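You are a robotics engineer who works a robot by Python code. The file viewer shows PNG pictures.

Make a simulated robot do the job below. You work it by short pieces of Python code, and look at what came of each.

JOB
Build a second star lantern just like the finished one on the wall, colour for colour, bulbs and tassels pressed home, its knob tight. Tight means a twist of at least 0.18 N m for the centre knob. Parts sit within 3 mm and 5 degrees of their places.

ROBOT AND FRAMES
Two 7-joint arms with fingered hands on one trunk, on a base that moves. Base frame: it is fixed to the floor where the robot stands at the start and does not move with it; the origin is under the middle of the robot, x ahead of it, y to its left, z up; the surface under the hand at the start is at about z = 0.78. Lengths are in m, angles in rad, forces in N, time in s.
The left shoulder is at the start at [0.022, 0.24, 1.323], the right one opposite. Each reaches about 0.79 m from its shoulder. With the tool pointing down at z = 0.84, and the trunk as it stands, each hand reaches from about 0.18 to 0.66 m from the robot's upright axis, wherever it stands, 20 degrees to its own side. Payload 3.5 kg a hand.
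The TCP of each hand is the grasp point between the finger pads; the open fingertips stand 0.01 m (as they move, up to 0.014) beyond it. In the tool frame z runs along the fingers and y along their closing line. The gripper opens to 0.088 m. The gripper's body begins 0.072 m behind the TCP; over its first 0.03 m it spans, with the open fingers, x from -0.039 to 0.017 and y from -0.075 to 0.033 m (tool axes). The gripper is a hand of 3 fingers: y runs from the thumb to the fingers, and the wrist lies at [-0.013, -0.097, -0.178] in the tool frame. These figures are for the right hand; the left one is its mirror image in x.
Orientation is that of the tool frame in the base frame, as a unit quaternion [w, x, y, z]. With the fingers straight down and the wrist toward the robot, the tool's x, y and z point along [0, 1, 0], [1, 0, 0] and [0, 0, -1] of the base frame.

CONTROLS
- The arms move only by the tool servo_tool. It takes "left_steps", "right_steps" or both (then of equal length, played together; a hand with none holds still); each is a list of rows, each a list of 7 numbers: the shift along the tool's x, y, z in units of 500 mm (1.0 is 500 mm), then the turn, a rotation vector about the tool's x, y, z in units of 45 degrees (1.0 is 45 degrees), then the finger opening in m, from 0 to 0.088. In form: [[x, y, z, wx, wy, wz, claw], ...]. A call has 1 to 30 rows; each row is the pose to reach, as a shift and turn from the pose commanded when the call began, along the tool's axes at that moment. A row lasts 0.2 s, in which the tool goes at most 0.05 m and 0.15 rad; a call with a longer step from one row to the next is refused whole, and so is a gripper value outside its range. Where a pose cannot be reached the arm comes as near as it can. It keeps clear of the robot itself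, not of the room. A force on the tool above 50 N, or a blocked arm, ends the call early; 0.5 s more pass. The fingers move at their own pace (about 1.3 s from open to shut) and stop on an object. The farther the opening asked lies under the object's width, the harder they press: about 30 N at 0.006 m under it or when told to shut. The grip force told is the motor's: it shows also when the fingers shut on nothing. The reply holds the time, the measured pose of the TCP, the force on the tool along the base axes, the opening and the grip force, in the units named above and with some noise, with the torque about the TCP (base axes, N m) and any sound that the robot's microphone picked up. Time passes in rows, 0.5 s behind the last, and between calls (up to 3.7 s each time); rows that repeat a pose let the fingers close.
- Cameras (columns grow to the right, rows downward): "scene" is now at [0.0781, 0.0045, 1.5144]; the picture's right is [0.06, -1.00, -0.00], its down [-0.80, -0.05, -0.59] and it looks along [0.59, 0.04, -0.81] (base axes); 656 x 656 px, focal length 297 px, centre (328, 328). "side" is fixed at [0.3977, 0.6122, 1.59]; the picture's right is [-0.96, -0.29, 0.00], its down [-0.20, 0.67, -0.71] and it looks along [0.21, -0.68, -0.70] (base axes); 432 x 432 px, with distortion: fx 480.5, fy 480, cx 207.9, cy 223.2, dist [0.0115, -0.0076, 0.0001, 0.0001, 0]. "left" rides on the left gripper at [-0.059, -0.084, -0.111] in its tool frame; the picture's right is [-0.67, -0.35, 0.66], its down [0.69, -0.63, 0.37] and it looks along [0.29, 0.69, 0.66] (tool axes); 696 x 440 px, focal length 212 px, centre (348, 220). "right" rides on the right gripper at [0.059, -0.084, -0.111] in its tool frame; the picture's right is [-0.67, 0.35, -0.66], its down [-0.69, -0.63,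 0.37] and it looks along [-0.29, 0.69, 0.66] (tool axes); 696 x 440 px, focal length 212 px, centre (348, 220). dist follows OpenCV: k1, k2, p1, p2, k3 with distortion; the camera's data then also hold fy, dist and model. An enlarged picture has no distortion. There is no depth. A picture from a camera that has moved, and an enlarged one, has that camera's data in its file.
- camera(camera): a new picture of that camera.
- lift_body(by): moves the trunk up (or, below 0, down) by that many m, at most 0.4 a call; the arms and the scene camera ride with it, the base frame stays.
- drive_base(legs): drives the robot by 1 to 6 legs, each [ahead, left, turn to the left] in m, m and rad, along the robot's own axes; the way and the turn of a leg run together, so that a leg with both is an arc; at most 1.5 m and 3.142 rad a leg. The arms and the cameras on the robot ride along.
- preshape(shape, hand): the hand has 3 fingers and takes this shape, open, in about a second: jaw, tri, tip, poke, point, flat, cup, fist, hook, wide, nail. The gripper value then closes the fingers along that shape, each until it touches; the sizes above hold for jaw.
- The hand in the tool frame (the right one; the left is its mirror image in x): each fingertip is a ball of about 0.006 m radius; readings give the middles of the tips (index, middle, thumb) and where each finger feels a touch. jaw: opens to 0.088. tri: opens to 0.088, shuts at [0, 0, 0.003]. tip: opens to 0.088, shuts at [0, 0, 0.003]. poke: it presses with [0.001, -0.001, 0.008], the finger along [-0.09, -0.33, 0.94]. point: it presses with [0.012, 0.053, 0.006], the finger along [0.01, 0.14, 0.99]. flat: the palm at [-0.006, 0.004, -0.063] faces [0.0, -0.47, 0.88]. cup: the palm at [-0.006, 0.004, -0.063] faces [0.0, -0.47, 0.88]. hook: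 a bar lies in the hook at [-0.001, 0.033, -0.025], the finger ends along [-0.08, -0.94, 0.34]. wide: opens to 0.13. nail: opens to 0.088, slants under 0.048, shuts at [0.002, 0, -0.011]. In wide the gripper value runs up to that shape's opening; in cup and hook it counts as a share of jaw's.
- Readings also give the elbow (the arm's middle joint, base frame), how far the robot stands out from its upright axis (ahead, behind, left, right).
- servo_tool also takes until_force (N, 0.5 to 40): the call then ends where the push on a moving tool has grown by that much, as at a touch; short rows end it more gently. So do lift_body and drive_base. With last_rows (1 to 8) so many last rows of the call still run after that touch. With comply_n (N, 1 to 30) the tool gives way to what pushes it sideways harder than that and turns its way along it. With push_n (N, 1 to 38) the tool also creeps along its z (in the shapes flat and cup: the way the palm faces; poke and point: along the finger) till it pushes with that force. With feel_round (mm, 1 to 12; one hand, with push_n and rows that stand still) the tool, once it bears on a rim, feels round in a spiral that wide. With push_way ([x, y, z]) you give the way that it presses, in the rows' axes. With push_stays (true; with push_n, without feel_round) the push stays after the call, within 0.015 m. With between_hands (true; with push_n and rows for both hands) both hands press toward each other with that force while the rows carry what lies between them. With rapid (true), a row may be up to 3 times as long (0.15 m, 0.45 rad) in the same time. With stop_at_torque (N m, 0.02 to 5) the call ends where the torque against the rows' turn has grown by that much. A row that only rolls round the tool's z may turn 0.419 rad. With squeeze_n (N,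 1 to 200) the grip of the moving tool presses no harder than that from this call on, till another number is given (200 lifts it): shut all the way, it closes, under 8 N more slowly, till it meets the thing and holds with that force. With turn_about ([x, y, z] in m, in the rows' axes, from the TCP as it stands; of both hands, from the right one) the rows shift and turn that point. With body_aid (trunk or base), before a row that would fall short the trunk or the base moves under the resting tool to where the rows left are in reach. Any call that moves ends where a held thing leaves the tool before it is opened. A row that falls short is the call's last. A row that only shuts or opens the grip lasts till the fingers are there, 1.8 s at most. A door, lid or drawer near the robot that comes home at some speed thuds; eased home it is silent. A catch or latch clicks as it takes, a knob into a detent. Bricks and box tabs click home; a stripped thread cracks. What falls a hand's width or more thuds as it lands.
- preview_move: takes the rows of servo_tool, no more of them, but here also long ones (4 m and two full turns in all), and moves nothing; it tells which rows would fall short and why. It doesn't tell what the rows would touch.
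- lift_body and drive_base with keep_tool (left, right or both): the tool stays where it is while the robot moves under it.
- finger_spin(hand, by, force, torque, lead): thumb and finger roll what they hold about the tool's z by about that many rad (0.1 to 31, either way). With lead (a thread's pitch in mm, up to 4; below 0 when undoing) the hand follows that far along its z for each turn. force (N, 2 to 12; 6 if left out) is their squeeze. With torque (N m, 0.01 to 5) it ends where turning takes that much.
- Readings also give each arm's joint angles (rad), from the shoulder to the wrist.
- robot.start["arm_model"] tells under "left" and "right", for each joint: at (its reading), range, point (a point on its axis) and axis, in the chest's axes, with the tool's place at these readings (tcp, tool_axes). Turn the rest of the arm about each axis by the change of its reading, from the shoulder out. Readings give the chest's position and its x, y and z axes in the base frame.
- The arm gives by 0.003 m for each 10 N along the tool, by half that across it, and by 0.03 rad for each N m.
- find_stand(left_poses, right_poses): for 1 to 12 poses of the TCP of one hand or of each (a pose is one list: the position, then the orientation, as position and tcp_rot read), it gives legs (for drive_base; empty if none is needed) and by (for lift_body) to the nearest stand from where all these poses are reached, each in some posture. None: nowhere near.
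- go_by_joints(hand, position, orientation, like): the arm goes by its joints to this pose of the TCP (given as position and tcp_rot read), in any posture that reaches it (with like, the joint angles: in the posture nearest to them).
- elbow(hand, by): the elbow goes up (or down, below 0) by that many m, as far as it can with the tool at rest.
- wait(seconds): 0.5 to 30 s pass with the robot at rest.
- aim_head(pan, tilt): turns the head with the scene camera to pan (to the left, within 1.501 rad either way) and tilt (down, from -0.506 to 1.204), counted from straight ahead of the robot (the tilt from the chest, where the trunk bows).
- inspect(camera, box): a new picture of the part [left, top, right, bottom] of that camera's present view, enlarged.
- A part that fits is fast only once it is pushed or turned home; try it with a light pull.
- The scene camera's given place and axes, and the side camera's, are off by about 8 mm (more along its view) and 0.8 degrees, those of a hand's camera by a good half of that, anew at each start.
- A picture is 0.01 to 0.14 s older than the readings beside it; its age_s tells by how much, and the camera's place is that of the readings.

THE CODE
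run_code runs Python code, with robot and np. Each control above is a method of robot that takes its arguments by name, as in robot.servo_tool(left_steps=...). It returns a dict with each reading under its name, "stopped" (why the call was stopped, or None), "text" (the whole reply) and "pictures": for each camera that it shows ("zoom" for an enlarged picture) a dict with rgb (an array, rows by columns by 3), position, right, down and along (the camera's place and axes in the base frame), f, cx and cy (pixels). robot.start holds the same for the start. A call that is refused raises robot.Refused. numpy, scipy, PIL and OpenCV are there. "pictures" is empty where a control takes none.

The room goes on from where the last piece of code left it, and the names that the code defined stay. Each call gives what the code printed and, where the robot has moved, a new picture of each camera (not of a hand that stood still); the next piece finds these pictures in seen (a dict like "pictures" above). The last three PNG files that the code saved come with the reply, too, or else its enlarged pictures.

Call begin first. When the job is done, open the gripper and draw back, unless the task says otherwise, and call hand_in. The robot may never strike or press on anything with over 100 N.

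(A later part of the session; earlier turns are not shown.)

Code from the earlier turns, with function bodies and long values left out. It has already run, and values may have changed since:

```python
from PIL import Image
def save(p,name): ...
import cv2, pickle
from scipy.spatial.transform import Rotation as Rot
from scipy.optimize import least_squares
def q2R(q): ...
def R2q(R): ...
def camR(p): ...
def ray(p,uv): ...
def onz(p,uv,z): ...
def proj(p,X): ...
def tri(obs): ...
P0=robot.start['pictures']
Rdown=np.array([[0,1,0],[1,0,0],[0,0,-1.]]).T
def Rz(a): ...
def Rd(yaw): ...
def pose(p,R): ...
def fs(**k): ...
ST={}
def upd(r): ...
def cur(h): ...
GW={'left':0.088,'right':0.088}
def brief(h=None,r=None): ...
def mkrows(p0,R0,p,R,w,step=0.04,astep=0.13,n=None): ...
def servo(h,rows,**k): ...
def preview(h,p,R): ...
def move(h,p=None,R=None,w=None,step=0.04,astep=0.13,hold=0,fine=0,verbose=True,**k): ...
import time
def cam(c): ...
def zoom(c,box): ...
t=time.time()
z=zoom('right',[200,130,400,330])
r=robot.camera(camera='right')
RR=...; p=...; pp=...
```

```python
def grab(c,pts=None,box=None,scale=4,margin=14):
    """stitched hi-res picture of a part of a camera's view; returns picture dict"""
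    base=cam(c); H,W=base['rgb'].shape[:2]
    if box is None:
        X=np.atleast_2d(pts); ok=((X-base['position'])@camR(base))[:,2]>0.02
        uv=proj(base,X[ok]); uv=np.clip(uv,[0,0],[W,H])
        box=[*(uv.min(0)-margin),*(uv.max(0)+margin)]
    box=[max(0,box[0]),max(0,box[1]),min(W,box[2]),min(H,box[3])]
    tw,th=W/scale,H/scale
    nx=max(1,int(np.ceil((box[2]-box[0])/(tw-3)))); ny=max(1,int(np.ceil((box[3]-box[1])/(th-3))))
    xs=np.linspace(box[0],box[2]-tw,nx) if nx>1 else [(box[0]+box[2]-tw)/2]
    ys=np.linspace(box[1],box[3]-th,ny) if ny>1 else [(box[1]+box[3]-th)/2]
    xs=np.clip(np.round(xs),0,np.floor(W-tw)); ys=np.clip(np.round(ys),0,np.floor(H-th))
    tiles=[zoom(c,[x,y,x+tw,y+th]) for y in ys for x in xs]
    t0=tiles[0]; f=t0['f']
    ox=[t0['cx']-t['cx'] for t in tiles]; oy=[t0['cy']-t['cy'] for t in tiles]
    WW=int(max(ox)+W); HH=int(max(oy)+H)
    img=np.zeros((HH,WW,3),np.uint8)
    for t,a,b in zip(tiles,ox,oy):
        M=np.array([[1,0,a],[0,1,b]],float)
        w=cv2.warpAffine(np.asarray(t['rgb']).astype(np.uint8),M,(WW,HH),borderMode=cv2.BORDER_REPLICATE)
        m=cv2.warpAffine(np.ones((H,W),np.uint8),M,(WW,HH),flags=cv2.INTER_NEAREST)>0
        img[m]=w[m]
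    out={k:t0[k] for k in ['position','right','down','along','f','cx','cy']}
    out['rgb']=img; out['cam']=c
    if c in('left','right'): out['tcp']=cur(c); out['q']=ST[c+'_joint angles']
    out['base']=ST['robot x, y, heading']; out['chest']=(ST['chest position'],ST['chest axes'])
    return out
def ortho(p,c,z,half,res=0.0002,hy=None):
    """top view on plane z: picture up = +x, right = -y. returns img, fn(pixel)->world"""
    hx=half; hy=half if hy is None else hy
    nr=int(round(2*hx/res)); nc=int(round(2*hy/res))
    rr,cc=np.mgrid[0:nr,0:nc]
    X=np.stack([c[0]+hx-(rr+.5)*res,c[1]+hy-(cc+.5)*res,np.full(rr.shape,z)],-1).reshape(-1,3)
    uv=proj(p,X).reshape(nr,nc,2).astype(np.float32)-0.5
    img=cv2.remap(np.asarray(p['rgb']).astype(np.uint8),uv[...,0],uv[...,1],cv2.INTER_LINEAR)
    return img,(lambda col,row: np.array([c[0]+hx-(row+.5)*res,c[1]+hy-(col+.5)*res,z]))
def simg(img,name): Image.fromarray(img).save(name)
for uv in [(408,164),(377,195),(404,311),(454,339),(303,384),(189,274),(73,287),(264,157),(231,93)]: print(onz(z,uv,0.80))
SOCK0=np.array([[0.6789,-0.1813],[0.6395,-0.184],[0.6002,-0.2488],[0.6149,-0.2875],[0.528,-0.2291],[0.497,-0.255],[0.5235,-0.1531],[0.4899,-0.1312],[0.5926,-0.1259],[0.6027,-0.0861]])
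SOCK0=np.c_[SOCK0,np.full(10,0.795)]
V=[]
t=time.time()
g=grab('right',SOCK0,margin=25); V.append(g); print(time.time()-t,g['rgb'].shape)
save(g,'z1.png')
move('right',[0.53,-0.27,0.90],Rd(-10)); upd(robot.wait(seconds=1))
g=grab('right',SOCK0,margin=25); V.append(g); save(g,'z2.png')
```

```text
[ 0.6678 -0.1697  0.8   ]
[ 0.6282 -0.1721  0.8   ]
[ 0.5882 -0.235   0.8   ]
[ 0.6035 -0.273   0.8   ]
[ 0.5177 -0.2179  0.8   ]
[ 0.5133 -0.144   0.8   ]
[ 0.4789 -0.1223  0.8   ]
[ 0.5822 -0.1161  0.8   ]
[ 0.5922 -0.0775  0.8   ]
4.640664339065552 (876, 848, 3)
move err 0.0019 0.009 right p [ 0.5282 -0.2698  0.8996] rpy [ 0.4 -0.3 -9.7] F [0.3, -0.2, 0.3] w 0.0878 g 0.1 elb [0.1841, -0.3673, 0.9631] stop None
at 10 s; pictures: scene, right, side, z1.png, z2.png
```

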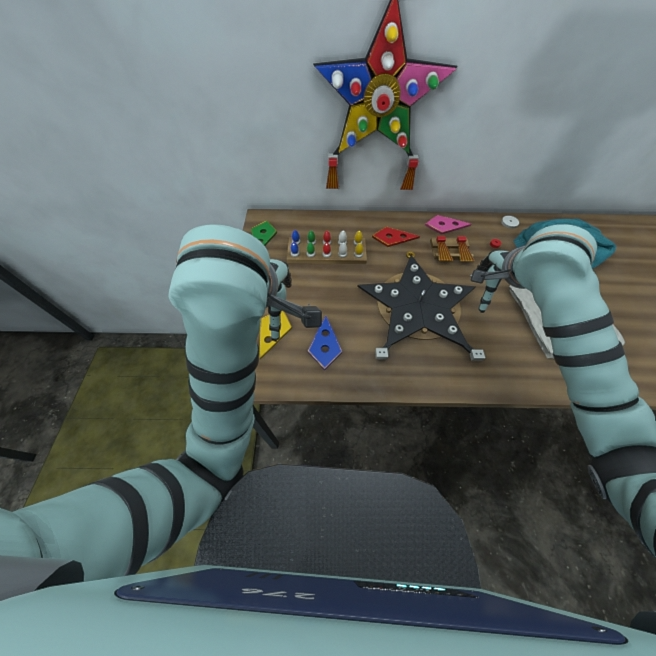

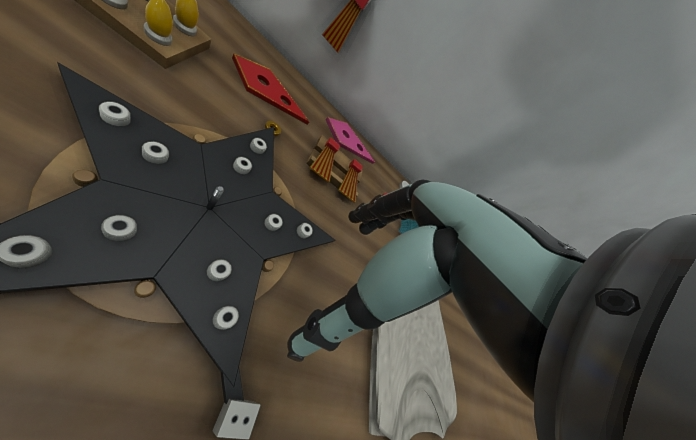

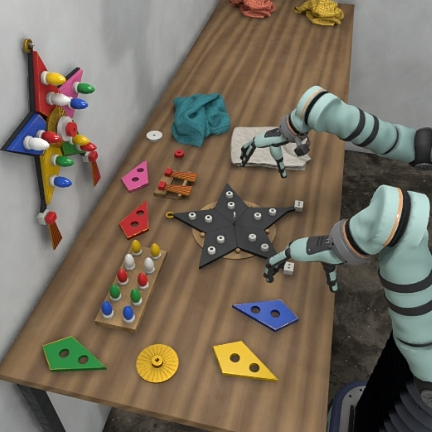

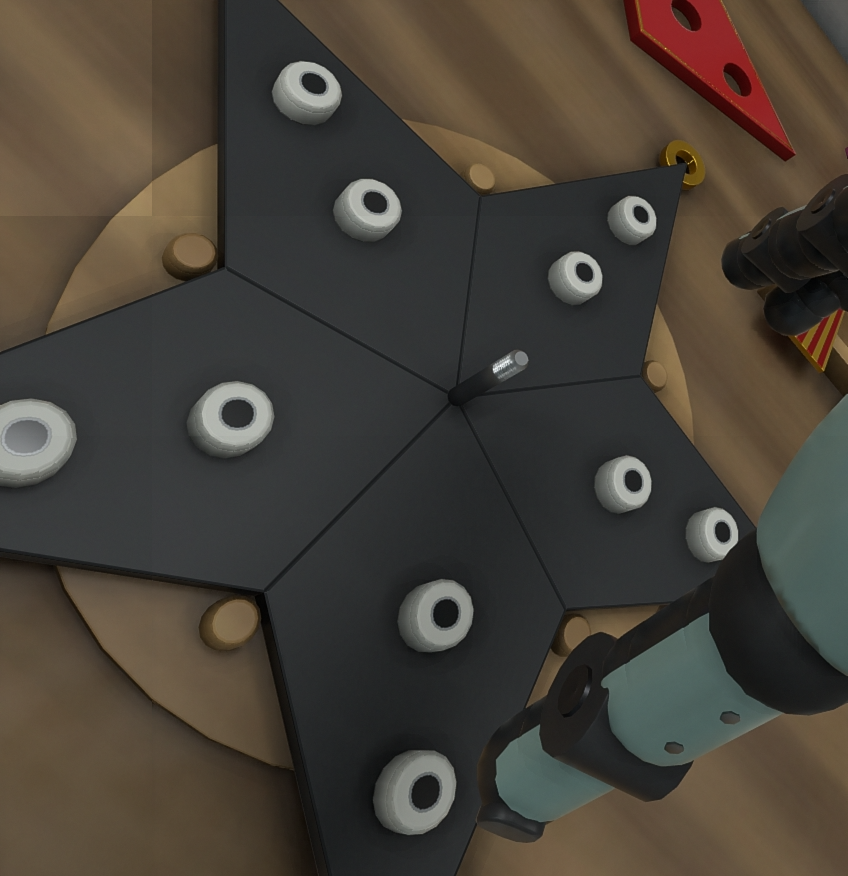

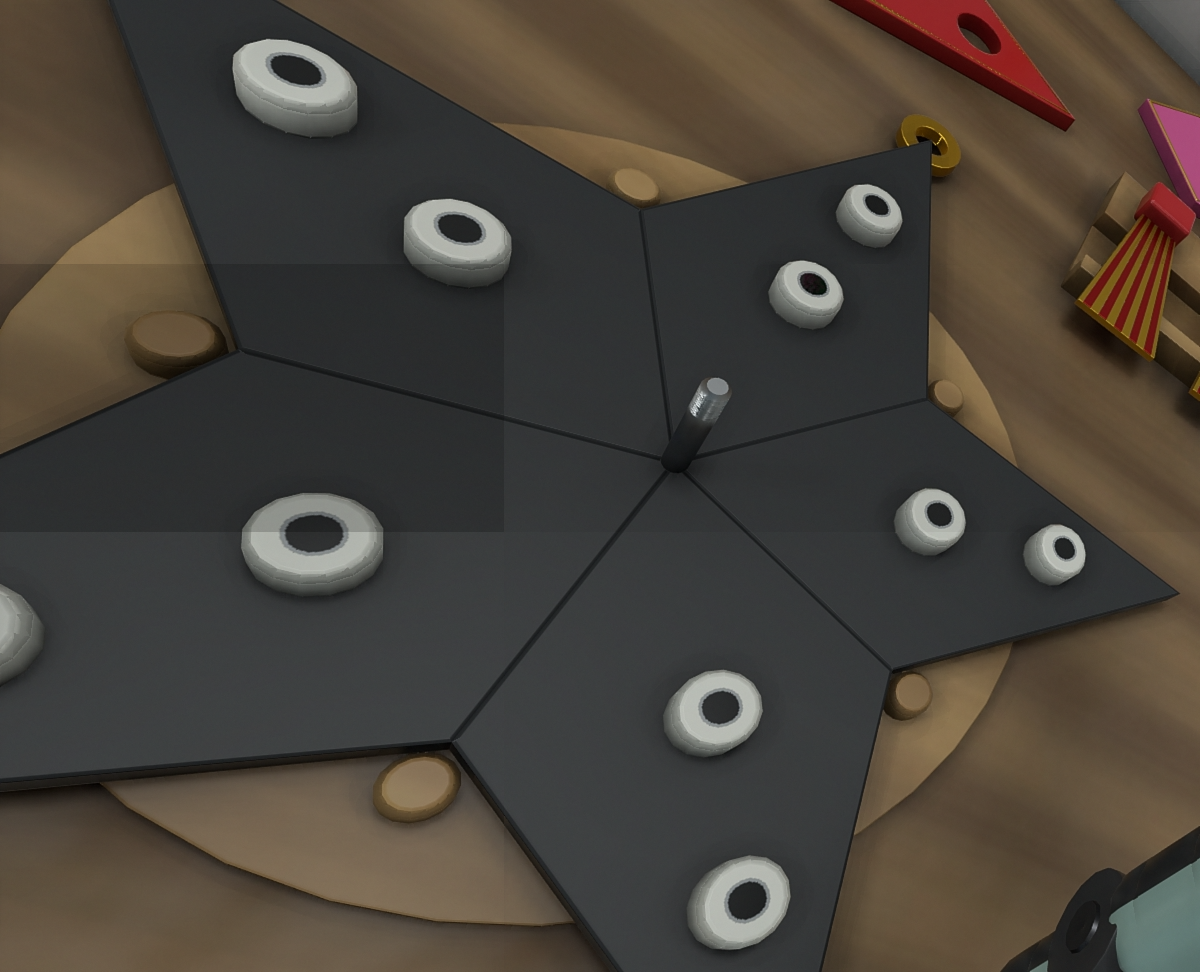

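```python
from scipy import ndimage as ndi
SOCK0=np.array([[0.6678,-0.1697],[0.6282,-0.1721],[0.5882,-0.235],[0.6035,-0.273],[0.5177,-0.2179],[0.487,-0.243],[0.5133,-0.144],[0.4789,-0.1223],[0.5822,-0.1161],[0.5922,-0.0775]])
SOCK0=np.c_[SOCK0,np.full(10,0.80)]
def det_hole(p,X,half=0.018,res=0.0001,dmin=0.0045,dmax=0.0085,dbg=None):
    uv=proj(p,X)[0]; H,W=p['rgb'].shape[:2]
    if not(5<uv[0]<W-5 and 5<uv[1]<H-5): return None
    img,fn=ortho(p,X,X[2],half,res)
    g=cv2.GaussianBlur(img.astype(np.float32).min(2),(0,0),1.0)
    wv=np.percentile(g,96)
    if wv<100: return None
    m=g>0.6*wv
    filled=ndi.binary_fill_holes(m); holes=filled&~m
    lab,n=ndi.label(holes); best=None
    for i in range(1,n+1):
        rr,cc=np.nonzero(lab==i); d=2*np.sqrt(len(rr)/np.pi)*res
        if not dmin<d<dmax: continue
        ev=np.linalg.eigvalsh(np.cov(rr,cc))
        if ev[1]/ev[0]>1.35 or len(rr)/(4*np.pi*np.sqrt(ev[0]*ev[1]))<0.95: continue
        Xh=fn(cc.mean(),rr.mean()); e=np.linalg.norm(Xh-X)
        if best is None or e<best[0]: best=(e,Xh,d)
    if best is None: return None
    return proj(p,best[1])[0],best[1],best[2]
def RT(yaw,tx=0,ty=0): # tilt about tool x, y after yaw
    return Rd(yaw)@Rot.from_euler('xy',[tx,ty],degrees=True).as_matrix()
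for g in V:
    for X in SOCK0:
        d=det_hole(g,X); print(None if d is None else (d[1],round(d[2],4)))
poses=[([0.50,-0.16,0.87],RT(30)),([0.56,-0.17,0.93],RT(55)),([0.58,-0.20,0.90],RT(80)),([0.55,-0.22,0.95],RT(20,20,0)),([0.5,-0.25,0.89],RT(0,0,20)),([0.5,-0.27,0.92],RT(-35)),([0.48,-0.2,0.88],RT(10,-20,-10))]
for pp,RR in poses: preview('right',pp,RR)
```

```text
(array([ 0.6696, -0.1729,  0.8   ]), np.float64(0.0074))
(array([ 0.6289, -0.1755,  0.8   ]), np.float64(0.0074))
(array([ 0.5891, -0.238 ,  0.8   ]), np.float64(0.0074))
(array([ 0.604 , -0.2757,  0.8   ]), np.float64(0.0074))
(array([ 0.5174, -0.2195,  0.8   ]), np.float64(0.0074))
(array([ 0.486 , -0.2454,  0.8   ]), np.float64(0.0074))
(array([ 0.5128, -0.1456,  0.8   ]), np.float64(0.0074))
None
(array([ 0.5818, -0.1183,  0.8   ]), np.float64(0.0074))
(array([ 0.592 , -0.0789,  0.8   ]), np.float64(0.0074))
(array([ 0.6699, -0.1712,  0.8   ]), np.float64(0.0074))
(array([ 0.6292, -0.1737,  0.8   ]), np.float64(0.0074))
(array([ 0.5892, -0.2363,  0.8   ]), np.float64(0.0074))
(array([ 0.6042, -0.2742,  0.8   ]), np.float64(0.0074))
(array([ 0.5173, -0.2178,  0.8   ]), np.float64(0.0074))
(array([ 0.4859, -0.2437,  0.8   ]), np.float64(0.0074))
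(array([ 0.5128, -0.1436,  0.8   ]), np.float64(0.0075))
None
(array([ 0.5818, -0.1164,  0.8   ]), np.float64(0.0074))
(array([ 0.5921, -0.077 ,  0.8   ]), np.float64(0.0074))
every row is in reach
right fingertips at the last pose, as now bent (base frame): [[0.539, -0.131, 0.872], [0.547, -0.143, 0.871], [0.456, -0.185, 0.872]]
every row is in reach
right fingertips at the last pose, as now bent (base frame): [[0.583, -0.127, 0.932], [0.595, -0.135, 0.931], [0.53, -0.211, 0.932]]
every row is in reach
right fingertips at the last pose, as now bent (base frame): [[0.582, -0.151, 0.902], [0.596, -0.153, 0.901], [0.57, -0.249, 0.902]]
every row is in reach
right fingertips at the last pose, as now bent (base frame): [[0.59, -0.2, 0.935], [0.595, -0.213, 0.934], [0.504, -0.236, 0.97]]
every row is in reach
right fingertips at the last pose, as now bent (base frame): [[0.548, -0.245, 0.893], [0.549, -0.258, 0.887], [0.449, -0.25, 0.892]]
every row is in reach
right fingertips at the last pose, as now bent (base frame): [[0.542, -0.294, 0.921], [0.534, -0.306, 0.92], [0.458, -0.241, 0.922]]
every row is in reach
right fingertips at the last pose, as now bent (base frame): [[0.523, -0.185, 0.897], [0.527, -0.198, 0.899], [0.433, -0.211, 0.866]]
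at 10 s; pictures: scene, side
```

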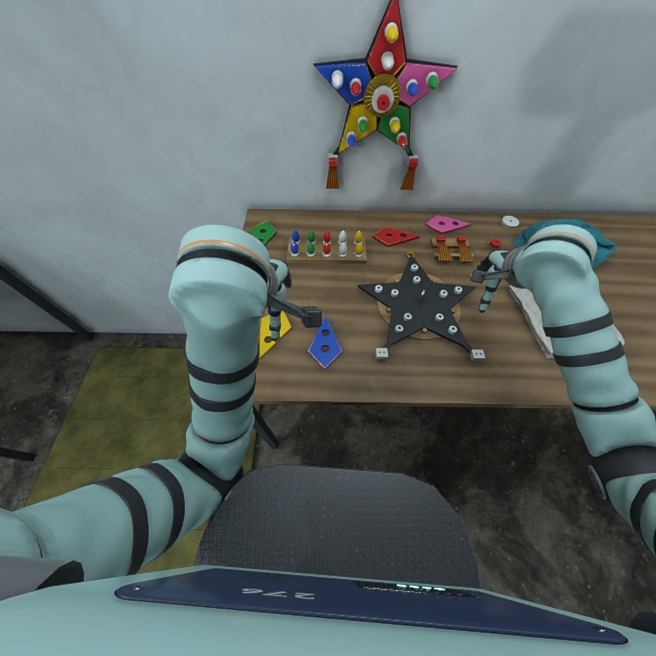

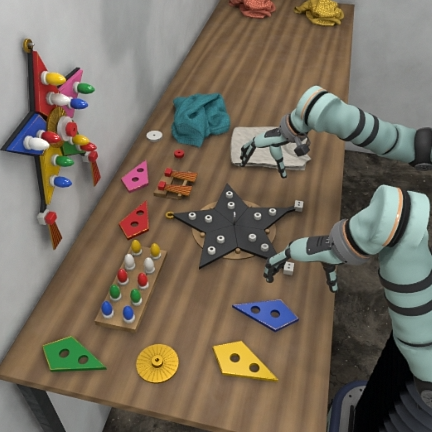

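```python
SOCK0=np.array([[0.6696,-0.172],[0.629,-0.1745],[0.5891,-0.237],[0.604,-0.275],[0.5174,-0.2187],[0.486,-0.2445],[0.5128,-0.1446],[0.4785,-0.1228],[0.5818,-0.1173],[0.592,-0.078]])
SOCK0=np.c_[SOCK0,np.full(10,0.80)]
for pp,RR in poses:
    move('right',pp,RR); upd(robot.wait(seconds=1))
    g=grab('right',SOCK0,margin=20,scale=3); V.append(g)
    print(g['tcp'][0], g['tcp'][1].T@(g['position']-g['tcp'][0]), Rot.from_matrix(g['tcp'][1].T@camR(g)).as_rotvec(), sum(det_hole(g,X) is not None for X in SOCK0))
```

```text
move err 0.0032 0.003 right p [ 0.4992 -0.1616  0.8726] rpy [ 0.1 -0.1 29.8] F [-0.1, 0.4, -0.2] w 0.0878 g 0.1 elb [0.1879, -0.3642, 0.9631] stop None
[ 0.4995 -0.1616  0.8727] [ 0.0584 -0.0844 -0.1114] [-0.7233  0.8194  2.2818] 6
move err 0.0025 0.002 right p [ 0.5625 -0.1696  0.9301] rpy [ 0.  -0.1 55. ] F [-0.4, 0.5, 0.8] w 0.0878 g 0.1 elb [0.2648, -0.3664, 1.0254] stop None
[ 0.5625 -0.1694  0.9301] [ 0.0586 -0.0854 -0.1123] [-0.7223  0.8188  2.2839] 9
move err 0.0038 0.012 right p [ 0.5764 -0.1996  0.8988] rpy [ 0.5 -0.4 80.2] F [-0.1, -1.0, 0.4] w 0.0878 g 0.2 elb [0.2903, -0.3434, 1.0481] stop None
[ 0.5761 -0.1995  0.8992] [ 0.0583 -0.0856 -0.1096] [-0.7278  0.8205  2.2817] 7
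move err 0.0023 0.003 right p [ 0.5512 -0.2198  0.9519] rpy [-0.1 19.9 20. ] F [-1.4, 0.2, -0.3] w 0.0878 g 0.0 elb [0.2848, -0.3848, 1.076] stop None
[ 0.5516 -0.2194  0.9522] [ 0.059  -0.0852 -0.1108] [-0.7268  0.8173  2.2844] 9
move err 0.0024 0.007 right p [ 0.4983 -0.2505  0.8884] rpy [19.9  0.1 -0.4] F [0.1, -0.4, -0.3] w 0.0878 g 0.1 elb [0.1409, -0.4342, 0.9853] stop None
[ 0.498  -0.2505  0.8887] [ 0.0589 -0.0831 -0.1103] [-0.7263  0.8186  2.2806] 10
move err 0.0012 0.006 right p [ 0.4994 -0.2705  0.9209] rpy [  0.   -0.2 -34.7] F [0.0, -0.4, 0.4] w 0.0878 g 0.1 elb [0.1983, -0.3745, 0.9752] stop None
[ 0.4988 -0.2705  0.9206] [ 0.0596 -0.0834 -0.1122] [-0.729   0.819   2.2825] 9
move err 0.0028 0.006 right p [ 0.4809 -0.1985  0.8778] rpy [-10.9 -19.5  13.8] F [-0.3, 1.1, 0.2] w 0.0878 g 0.1 elb [0.1613, -0.447, 1.0124] stop None
[ 0.4812 -0.1985  0.878 ] [ 0.0577 -0.0845 -0.111 ] [-0.7263  0.8182  2.2815] 9
at 29 s; pictures: scene, right, side, 097_zoom.png, 101_zoom.png, 102_zoom.png
```

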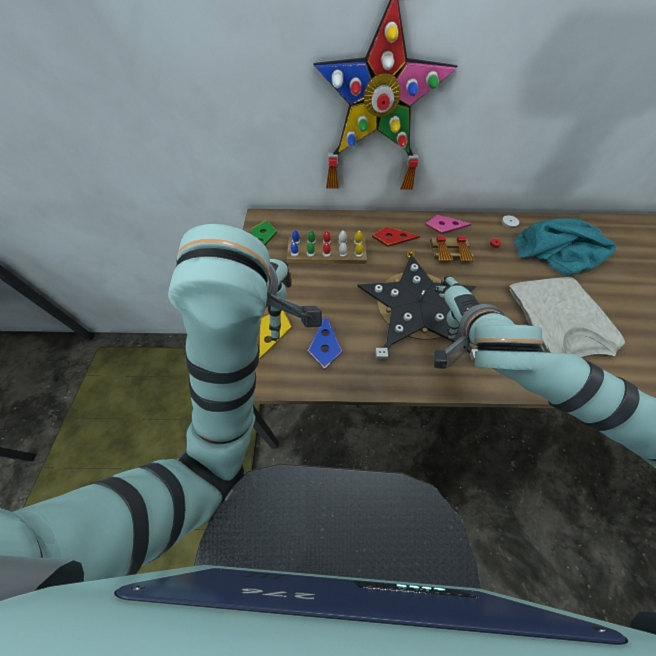

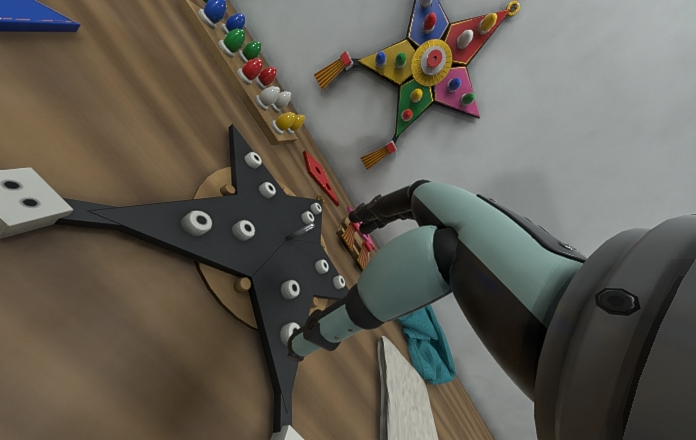

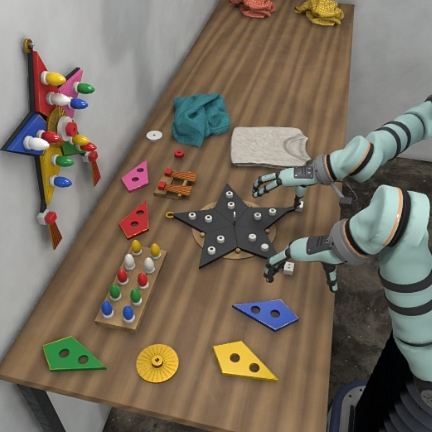

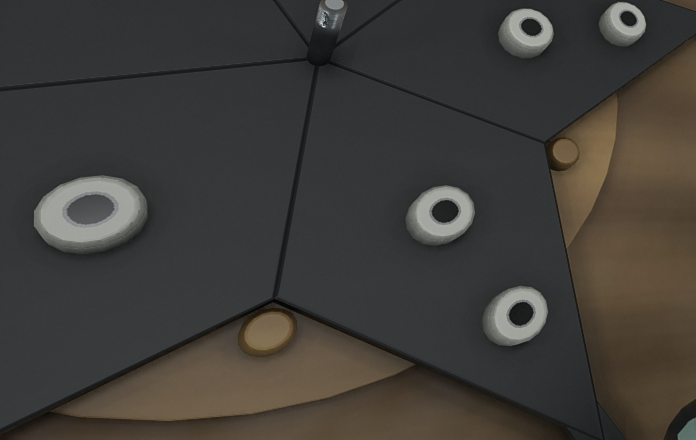

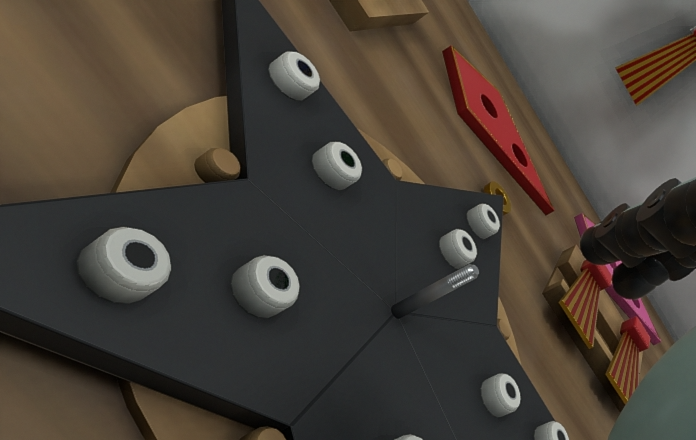

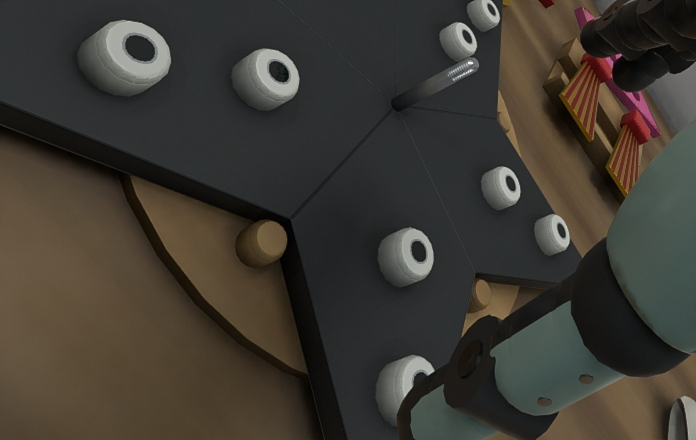

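```python
OBS=[]
for i,g in enumerate(V):
    for j,X in enumerate(SOCK0):
        d=det_hole(g,X)
        if d is not None: OBS.append((i,j,d[0]))
def withpose(g,pos,R):
    o=dict(g); o['position']=pos; o['right'],o['down'],o['along']=R.T; return o
def corr(g,x):
    R=camR(g); U,_,Vt=np.linalg.svd(R); R=U@Vt
    return withpose(g,np.array(g['position'])+R@x[:3],R@Rot.from_rotvec(x[3:6]).as_matrix())
TC={'right':(np.array([0.0587,-0.0843,-0.1113]),Rot.from_rotvec([-0.7258,0.8185,2.2823]).as_matrix())}
def viatcp(g):
    p,R=g['tcp']; t,Rc=TC[g['cam']]; return withpose(g,p+R@t,R@Rc)
for name,pre in [('cam',lambda g:g),('tcp',viatcp)]:
    VV=[pre(g) for g in V]
    def res(x):
        Xs=x[6:].reshape(-1,3); G=[corr(g,x[:6]) for g in VV]; out=[]
        for i,j,uv in OBS:
            dist=np.linalg.norm(Xs[j]-G[i]['position'])
            o,d=ray(G[i],uv); out+=list(np.cross(Xs[j]-o,d)*1000)
        return np.array(out)
    s=least_squares(res,np.r_[np.zeros(6),SOCK0.ravel()])
    print(name,'rms mm',np.sqrt(np.mean(s.fun**2)*3),s.x[:6]); print(s.x[6:].reshape(-1,3))
    e=np.linalg.norm(s.fun.reshape(-1,3),axis=1); print([round(float(np.mean([e[k] for k,o in enumerate(OBS) if o[0]==i])),2) for i in range(len(V))])
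```

```text
cam rms mm 0.4278138695213012 [ 0.0037 -0.0035  0.0035 -0.0047  0.0028  0.002 ]
[[ 0.6736 -0.175   0.8027]
 [ 0.6329 -0.1773  0.803 ]
 [ 0.5929 -0.239   0.8032]
 [ 0.6073 -0.2764  0.8036]
 [ 0.5222 -0.2204  0.8027]
 [ 0.4908 -0.2456  0.8039]
 [ 0.5182 -0.147   0.8024]
 [ 0.4842 -0.1252  0.8023]
 [ 0.5866 -0.1204  0.8027]
 [ 0.597  -0.0813  0.8026]]
[0.51, 0.24, 0.4, 0.43, 0.54, 0.27, 0.38, 0.25, 0.53]
tcp rms mm 0.6267769140277929 [ 0.0032 -0.004   0.0069 -0.0066 -0.0076  0.002 ]
[[ 0.6719 -0.173   0.8001]
 [ 0.6313 -0.1754  0.8008]
 [ 0.5918 -0.2367  0.8009]
 [ 0.6067 -0.2741  0.8005]
 [ 0.5218 -0.2184  0.8012]
 [ 0.4907 -0.2439  0.8015]
 [ 0.5171 -0.1458  0.802 ]
 [ 0.4836 -0.1243  0.8021]
 [ 0.585  -0.1192  0.8013]
 [ 0.5951 -0.0805  0.8013]]
[0.72, 0.55, 0.53, 0.96, 0.84, 0.52, 0.3, 0.37, 0.37]
at 29 s; pictures: none, as the robot has not moved
```

```python
def ba(V,OBS,X0,sp=0.001,sr=0.003,intr=False,verbose=True):
    n=len(V); m=len(X0)
    def unpack(x): return x[:6],x[6:6+6*n].reshape(n,6),x[6+6*n:6+6*n+3*m].reshape(m,3),x[6+6*n+3*m:]
    def res(x):
        c,dv,Xs,k=unpack(x); G=[corr(g,c+dv[i]) for i,g in enumerate(V)]; out=[]
        for i,j,uv in OBS:
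            g=G[i]; cc=(Xs[j]-g['position'])@camR(g); xy=cc[:2]/cc[2]
            if intr: xy=xy*(1+k[0]+k[1]*(xy@xy))+k[2:4]
            out+=list((xy-(uv-[g['cx'],g['cy']])/g['f'])*212/0.05)
        out+=list((dv/np.array([sp]*3+[sr]*3)).ravel()); out+=list(c/np.array([.005]*3+[.008]*3))
        if intr: out+=list(k/0.02)
        return np.array(out)
    s=least_squares(res,np.r_[np.zeros(6+6*n),X0.ravel(),np.zeros(4 if intr else 0)],x_scale=1e-3)
    c,dv,Xs,k=unpack(s.x)
    if verbose: print('px rms',np.sqrt(np.mean(s.fun[:2*len(OBS)]**2))*0.05,'mount',c,'intr',k); print(dv*1000); print(Xs)
    return c,dv,Xs,k
c,dv,Xs,k=ba(V,OBS,SOCK0)
c2,dv2,Xs2,k2=ba(V,OBS,SOCK0,intr=True)
c3,dv3,Xs3,k3=ba([viatcp(g) for g in V],OBS,SOCK0)
cen=Xs.mean(0); print(cen,np.linalg.norm(Xs-cen,axis=1),np.degrees(np.arctan2(*(Xs-cen)[:,1::-1].T)))
```

```text
px rms 0.011495580491214895 mount [ 0.0039 -0.0039  0.0038 -0.0038 -0.0005  0.0007] intr []
[[-0.1234  0.3138  0.0874 -0.7274  0.1551 -0.2635]
 [-0.3673  0.4242  0.5518  1.0263 -0.825  -0.0867]
 [-0.2148 -0.3953  0.59   -0.6905 -0.3079 -0.014 ]
 [-0.4967 -0.1944  0.3085 -1.2432  1.2946  0.5971]
 [ 1.1891 -0.1674 -1.0343 -0.2566  0.8825  0.9459]
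 [-0.1406  0.0321  0.488   1.8578  0.9216 -1.9364]
 [ 0.6685  0.0362 -1.4196 -1.5997 -1.4505  0.9063]
 [-0.4117  0.2539  0.3581  0.8462 -0.0302 -0.1631]
 [ 0.0515 -0.4577  0.2237  0.2561 -0.7128  0.1071]]
[[ 0.6734 -0.174   0.8023]
 [ 0.6331 -0.1764  0.8024]
 [ 0.5934 -0.2383  0.8024]
 [ 0.6082 -0.2759  0.8024]
 [ 0.5223 -0.2198  0.8026]
 [ 0.4911 -0.2454  0.8026]
 [ 0.518  -0.1464  0.8026]
 [ 0.4839 -0.1246  0.8026]
 [ 0.5864 -0.1196  0.8025]
 [ 0.5965 -0.0805  0.8025]]
px rms 0.010917150445776964 mount [ 0.0039 -0.0039  0.0033 -0.0033  0.0005  0.0005] intr [ 0.0026  0.0005  0.0013 -0.0007]
[[-0.1517  0.3133  0.0551 -0.926   0.3776 -0.2943]
 [-0.3607  0.4528  0.5337  1.24   -1.0417 -0.116 ]
 [-0.2606 -0.3556  0.6327 -0.7869  0.4653 -0.0232]
 [-0.449  -0.1539  0.2998 -1.385   0.8676  0.8269]
 [ 1.0712 -0.2036 -0.9812  0.0338  1.1112  0.9373]
 [-0.0788 -0.0715  0.4815  1.3124  0.3772 -1.9612]
 [ 0.7082  0.0533 -1.4639 -1.2333 -1.6617  0.9007]
 [-0.4508  0.2227  0.2956  0.763  -0.0688 -0.386 ]
 [ 0.1263 -0.4146  0.2798  0.5111 -0.353   0.1868]]
[[ 0.6728 -0.174   0.8027]
 [ 0.6327 -0.1764  0.8027]
 [ 0.5932 -0.2382  0.8028]
 [ 0.6079 -0.2757  0.8027]
 [ 0.5222 -0.2198  0.8028]
 [ 0.4911 -0.2453  0.8028]
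 [ 0.5179 -0.1465  0.8028]
 [ 0.4839 -0.1247  0.8028]
 [ 0.5861 -0.1197  0.8028]
 [ 0.5963 -0.0808  0.8028]]
px rms 0.011610787855116208 mount [ 0.0019 -0.0037  0.0049 -0.0036  0.0007  0.0016] intr []
[[ 0.3165 -0.8356  0.3077 -0.0138 -0.8873 -2.5427]
 [ 0.5993  0.7009  0.4874  0.4519 -0.4403  1.8319]
 [-0.0112 -0.5172  0.5995  0.7174 -1.5218 -0.1002]
 [-0.2956 -0.3871 -0.7917 -1.2507 -0.5665  1.4274]
 [ 0.3897  0.5451 -0.0064 -0.4907  2.7874  0.3204]
 [-1.1469  0.1547  0.4046  0.184   1.0457 -0.4219]
 [ 0.1239  0.174  -0.0614 -0.4043 -1.3085 -0.4446]
 [-0.1752 -0.2131 -0.5203  0.3163  1.4147  0.8314]
 [ 0.2751  0.2309 -0.2226 -0.0204 -0.4269 -0.6766]]
[[ 0.6723 -0.173   0.8013]
 [ 0.6321 -0.1754  0.8013]
 [ 0.5925 -0.2371  0.8013]
 [ 0.6072 -0.2745  0.8012]
 [ 0.5217 -0.2186  0.8014]
 [ 0.4906 -0.244   0.8013]
 [ 0.5174 -0.1454  0.8014]
 [ 0.4835 -0.1237  0.8015]
 [ 0.5856 -0.1188  0.8014]
 [ 0.5958 -0.0798  0.8014]]
[ 0.5706 -0.1801  0.8025] [0.1029 0.0626 0.0625 0.1029 0.0626 0.1029 0.0625 0.1029 0.0625 0.1029] [   3.4075    3.4024  -68.6088  -68.6029 -140.5862 -140.5885  147.3887  147.4008   75.4195   75.4105]
at 29 s; pictures: none, as the robot has not moved
```

```python
def orth(R):
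    U,_,Vt=np.linalg.svd(R); return U@Vt
def fused(g):
    """mean of the camera's given pose and the pose by TCP reading"""
    a=g; b=viatcp(g)
    return withpose(g,(np.array(a['position'])+b['position'])/2,orth(camR(a)+camR(b)))
c4,dv4,Xs4,k4=ba([fused(g) for g in V],OBS,SOCK0,sp=0.0005,sr=0.0015)
MOUNT={'right':c4}
def handeye(h):
    t,Rc=TC[h]; c=MOUNT[h]; return t+Rc@c[:3], Rc@Rot.from_rotvec(c[3:]).as_matrix()
def intool(g):
    t,Rc=handeye(g['cam']); return withpose(g,t,Rc)
print(handeye('right'))
def draw_ball(img,p,X,r,col=(0,255,0)):
    o=np.array(p['position']); d=X-o; L=np.linalg.norm(d); d=d/L
    a=np.cross(d,[0.3,0.5,0.8]); a/=np.linalg.norm(a); b=np.cross(d,a)
    rr=r*L/np.sqrt(L*L-r*r); th=np.linspace(0,2*np.pi,40)
    for u,v in proj(p,X+rr*(np.outer(np.cos(th),a)+np.outer(np.sin(th),b))): cv2.circle(img,(int(round((u-.5)*16)),int(round((v-.5)*16))),10,col,-1,cv2.LINE_AA,4)
move('right',[0.45,-0.42,0.93],Rd(0))
FT=[]
ims=[]
for w in [0.088,0.04]:
    move('right',w=w,hold=6); upd(robot.wait(seconds=0.5))
    g=grab('right',box=[270,190,400,375],scale=5); tips=np.array(ST['right_fingertips']); FT.append((g,tips)); print(tips)
    img=g['rgb'].copy()
    for X in tips: draw_ball(img,intool(g),X,0.006)
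    ims.append(img)
simg(np.hstack(ims),'z1.png')
```

```text
px rms 0.013106220913546558 mount [ 0.003  -0.0039  0.0044 -0.0038  0.      0.0009] intr []
[[ 0.0708 -0.1791  0.1765 -0.1821 -0.2362 -1.3151]
 [ 0.0624  0.4839  0.427   0.6046 -0.4766  0.6723]
 [-0.108  -0.3823  0.5518  0.1256 -0.6698 -0.1163]
 [-0.3524 -0.1824 -0.2513 -1.073   0.0751  1.2284]
 [ 0.7397  0.1502 -0.5064 -0.4535  1.8659  0.5752]
 [-0.4812  0.076   0.4851  0.7337  0.1833 -1.1265]
 [ 0.2633  0.0926 -0.7716 -0.7472 -1.143   0.1858]
 [-0.3068 -0.0065 -0.1069  0.5355  0.5316  0.3123]
 [ 0.142  -0.0912  0.04    0.3212 -0.1289 -0.3839]]
[[ 0.6726 -0.1735  0.8022]
 [ 0.6324 -0.1759  0.8022]
 [ 0.5929 -0.2376  0.8022]
 [ 0.6075 -0.2751  0.8022]
 [ 0.522  -0.2192  0.8023]
 [ 0.4909 -0.2447  0.8022]
 [ 0.5177 -0.1459  0.8023]
 [ 0.4838 -0.1242  0.8023]
 [ 0.5859 -0.1192  0.8022]
 [ 0.5961 -0.0803  0.8022]]
(array([ 0.0581, -0.0777, -0.1118]), array([[-0.6703, -0.6841, -0.2877],
       [ 0.3477, -0.632 ,  0.6926],
       [-0.6556,  0.3642,  0.6615]]))
move err 0.0041 0.009 right p [ 0.4488 -0.42    0.9339] rpy [ 0.2 -0.5 -0.2] F [-0.7, -0.1, -0.1] w 0.0878 g 0.1 elb [0.0977, -0.5362, 1.2065] stop None
move err 0.0004 0.004 right p [ 0.4487 -0.4198  0.9336] rpy [ 0.  -0.5  0. ] F [0.0, 0.0, 0.4] w 0.0878 g 0.0 elb [0.0975, -0.5347, 1.204] stop None
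[[ 0.0044  0.0493  0.0019]
 [-0.0095  0.0499  0.0033]
 [ 0.0007 -0.05    0.0013]]
move err 0.0000 0.000 right p [ 0.4487 -0.4198  0.9336] rpy [ 0.  -0.5  0. ] F [-0.3, 0.9, 0.1] w 0.04 g 0.0 elb [0.0975, -0.5347, 1.204] stop None
[[ 0.0049  0.0251  0.0033]
 [-0.0089  0.026   0.003 ]
 [ 0.0002 -0.0268  0.0014]]
at 36 s; pictures: scene, right, side, z1.png
```

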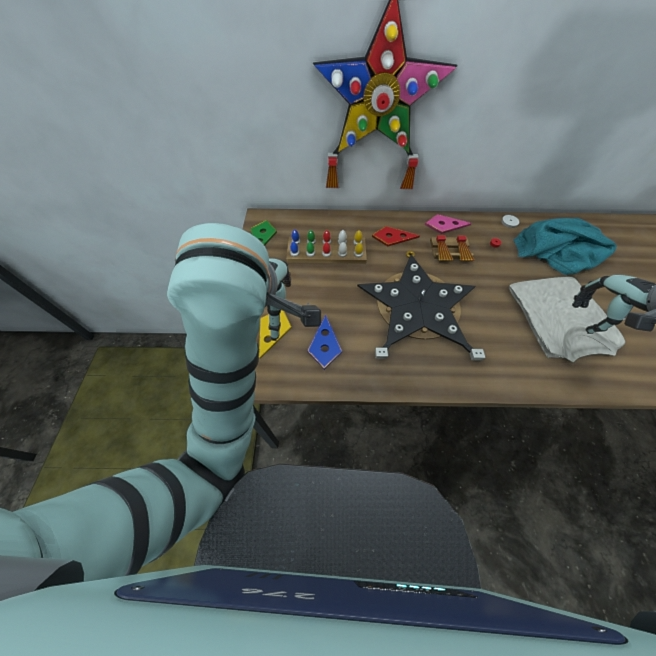

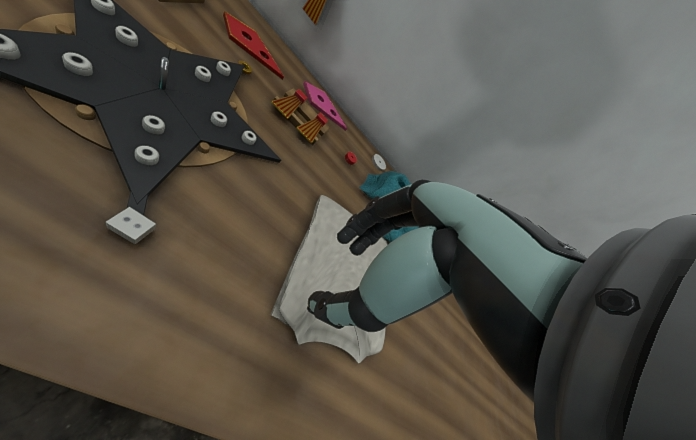

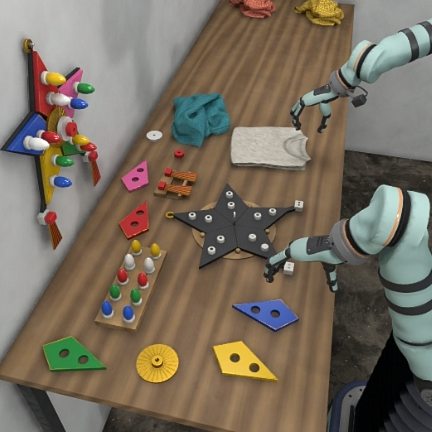

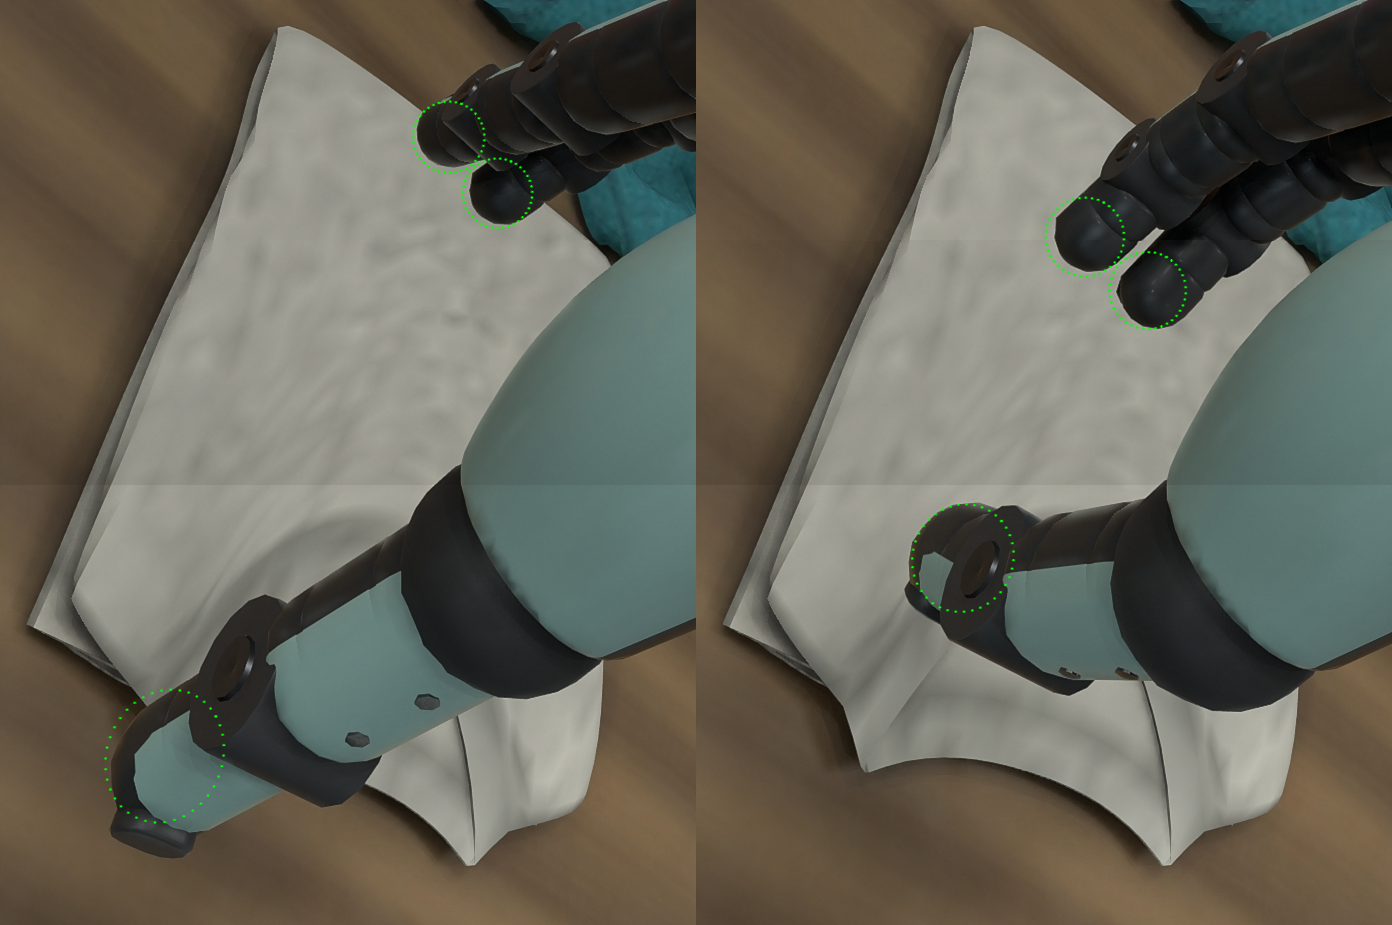

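```python
TC['left']=(np.array([-0.0587,-0.0843,-0.1113]),Rot.from_rotvec([-0.7258,-0.8185,-2.2823]).as_matrix())
MOUNT['left']=np.zeros(6)
preview('left',[0.45,0.2,0.98],Rd(-75))
move('left',[0.45,0.2,0.98],Rd(-75))
```

```text
every row is in reach
left fingertips at the last pose, as now bent (base frame): [[0.458, 0.152, 0.98], [0.471, 0.155, 0.979], [0.437, 0.249, 0.981]]
move err 0.0017 0.008 left p [0.4505 0.2003 0.9816] rpy [  0.3  -0.3 -74.8] F [1.1, 0.4, -0.8] w 0.0877 g 0.0 elb [0.2188, 0.3547, 0.9774] stop None
at 39 s; pictures: scene, left, side
```

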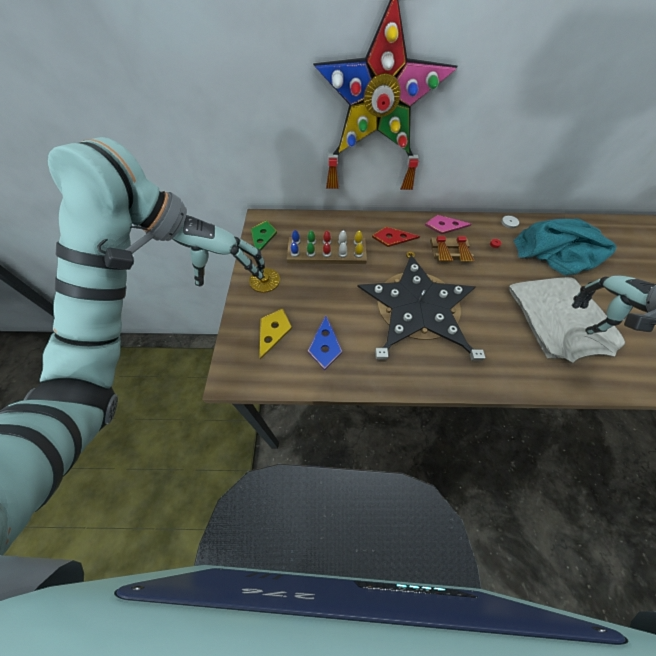

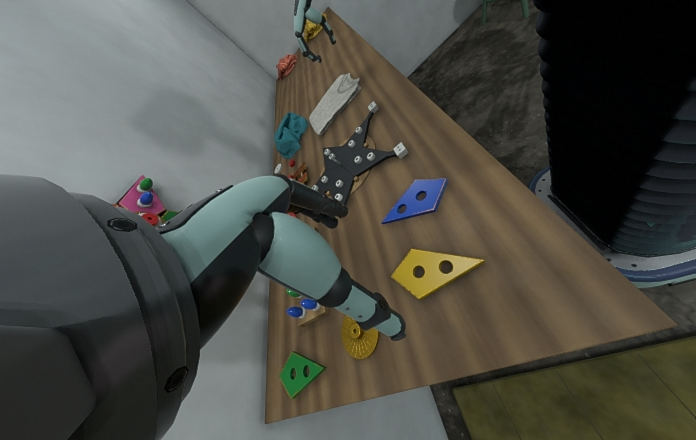

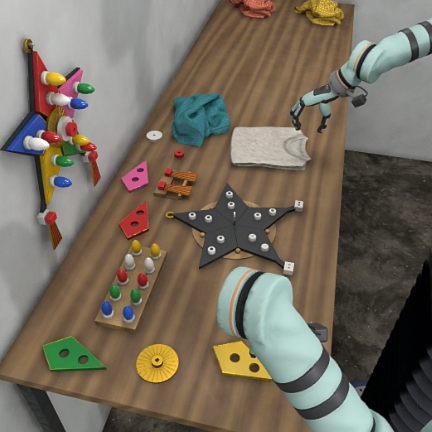

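```python
Lp=seen['left']; Sc=seen['scene']; Sd=seen['side']
def ony(p,uv,y):
    o,d=ray(p,uv); return o+d*(y-o[1])/d[1]
for uv in [(536,5),(538,50),(545,130),(553,200)]:
    print(uv,[ony(Lp,uv,y) for y in (0.05,-0.05,-0.12)])
print(Sc['position'])
for zz in [0.2,0.3,0.5,0.7,0.8,0.9,1.0]: print(zz,onz(Sc,(290,466),zz),onz(Sc,(400,473),zz),onz(Sc,(200,555),zz),onz(Sc,(478,560),zz))
for uv in [(432,258),(400,320),(372,385)]: print(uv,[ony(Sd,uv,y) for y in (0.05,-0.05,-0.12)])
print('edge',onz(Lp,(679,328),0.78),onz(Lp,(450,120),0.78),onz(Lp,(266,422),0.78),onz(Lp,(272,150),0.78))
```

```text
(536, 5) [array([0.2489, 0.05  , 0.9405]), array([ 0.1932, -0.05  ,  0.8713]), array([ 0.1543, -0.12  ,  0.8228])]
(538, 50) [array([0.2501, 0.05  , 0.9003]), array([ 0.1949, -0.05  ,  0.8126]), array([ 0.1563, -0.12  ,  0.7512])]
(545, 130) [array([0.2497, 0.05  , 0.7826]), array([ 0.1944, -0.05  ,  0.6409]), array([ 0.1556, -0.12  ,  0.5417])]
(553, 200) [array([0.246 , 0.05  , 0.5645]), array([ 0.1889, -0.05  ,  0.3227]), array([ 0.149 , -0.12  ,  0.1534])]
[0.1164 0.0038 1.3842]
0.2 [0.253 0.158 0.2  ] [ 0.2537 -0.24    0.2   ] [-0.0218  0.4116  0.2   ] [ 0.0192 -0.4682  0.2   ]
0.3 [0.2415 0.145  0.3   ] [ 0.2421 -0.2194  0.3   ] [-0.0101  0.3771  0.3   ] [ 0.0274 -0.4284  0.3   ]
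0.5 [0.2184 0.119  0.5   ] [ 0.2189 -0.1782  0.5   ] [0.0132 0.3083 0.5   ] [ 0.0438 -0.3487  0.5   ]
0.7 [0.1954 0.0929 0.7   ] [ 0.1957 -0.1371  0.7   ] [0.0366 0.2394 0.7   ] [ 0.0602 -0.2689  0.7   ]
0.8 [0.1838 0.0799 0.8   ] [ 0.1841 -0.1165  0.8   ] [0.0482 0.205  0.8   ] [ 0.0685 -0.2291  0.8   ]
0.9 [0.1723 0.0669 0.9   ] [ 0.1725 -0.0959  0.9   ] [0.0599 0.1705 0.9   ] [ 0.0767 -0.1892  0.9   ]
1.0 [0.1607 0.0538 1.    ] [ 0.1609 -0.0753  1.    ] [0.0716 0.1361 1.    ] [ 0.0849 -0.1494  1.    ]
(432, 258) [array([0.2105, 0.05  , 1.0361]), array([ 0.1772, -0.05  ,  0.9376]), array([ 0.1539, -0.12  ,  0.8686])]
(400, 320) [array([0.2123, 0.05  , 0.8691]), array([ 0.1793, -0.05  ,  0.7409]), array([ 0.1562, -0.12  ,  0.6511])]
(372, 385) [array([0.205 , 0.05  , 0.6308]), array([ 0.1707, -0.05  ,  0.4602]), array([ 0.1467, -0.12  ,  0.3407])]
edge [0.2987 0.2757 0.78  ] [ 0.3199 -0.08    0.78  ] [0.8766 0.3029 0.78  ] [ 0.953  -0.6906  0.78  ]
at 39 s; pictures: none, as the robot has not moved
```

```python
SOCK=Xs4.copy()
move('left',[0.40,0.36,0.98],Rd(-30)); upd(robot.wait(seconds=1))
gS=grab('scene',box=[240,205,535,375],scale=6)
r=robot.inspect(camera='side',box=[100,100,172,172]); print({k:v for k,v in r['pictures']['zoom'].items() if k!='rgb'})
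gD=grab('side',box=[30,120,315,395],scale=5)
def pnp(g,X3,uvs,sp=0.01,sr=0.02,spx=0.03):
    X3=np.array(X3);uvs=np.array(uvs); f0={'scene':297,'side':480}.get(g['cam'],212)
    def res(x):
        return np.r_[((proj(corr(g,x),X3)-uvs)*f0/g['f']/spx).ravel(),x[:3]/sp,x[3:]/sr]
    s=least_squares(res,np.zeros(6),x_scale=1e-3,loss='soft_l1',f_scale=3)
    return corr(g,s.x),s.x,np.sqrt(np.mean(s.fun[:-6]**2))*spx
def sock_pnp(g,half=0.018,idx=range(10),**k):
    X3=[];uvs=[]
    for j in idx:
        d=det_hole(g,SOCK[j],half=half)
        if d is not None: X3.append(SOCK[j]);uvs.append(d[0])
    G,x,e=pnp(g,X3,uvs,**k); print(g['cam'],len(X3),'sockets, corr',x,'px',round(e,3)); return G,x
GS,xS=sock_pnp(gS,half=0.025); GD,xD=sock_pnp(gD,half=0.025)
a,fa=ortho(GS,[0.65,-0.12],0.788,0.29,0.0006,0.42); b,fb=ortho(GD,[0.65,-0.12],0.788,0.29,0.0006,0.42)
simg(a,'z1.png'); simg(b,'z2.png'); save(gS,'z3.png')
```

```text
move err 0.0021 0.010 left p [0.3992 0.3618 0.9807] rpy [ -0.1   0.5 -30.3] F [0.4, 0.5, -0.4] w 0.0877 g 0.0 elb [0.1194, 0.41, 0.9602] stop None
{'position': array([0.3977, 0.6122, 1.59  ]), 'right': array([-0.9574, -0.2886,  0.    ]), 'down': array([-0.203 ,  0.6735, -0.7108]), 'along': array([ 0.2051, -0.6805, -0.7034]), 'f': 2883.1, 'cx': 647.2, 'cy': 739.3, 'age_s': 0.048}
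scene 10 sockets, corr [-0.0107 -0.0017  0.0184 -0.0105  0.0059 -0.0167] px 0.004
side 8 sockets, corr [ 0.0015 -0.0032 -0.0096  0.0008  0.0001 -0.0054] px 0.006
at 42 s; pictures: scene, left, side, z1.png, z2.png, z3.png
```

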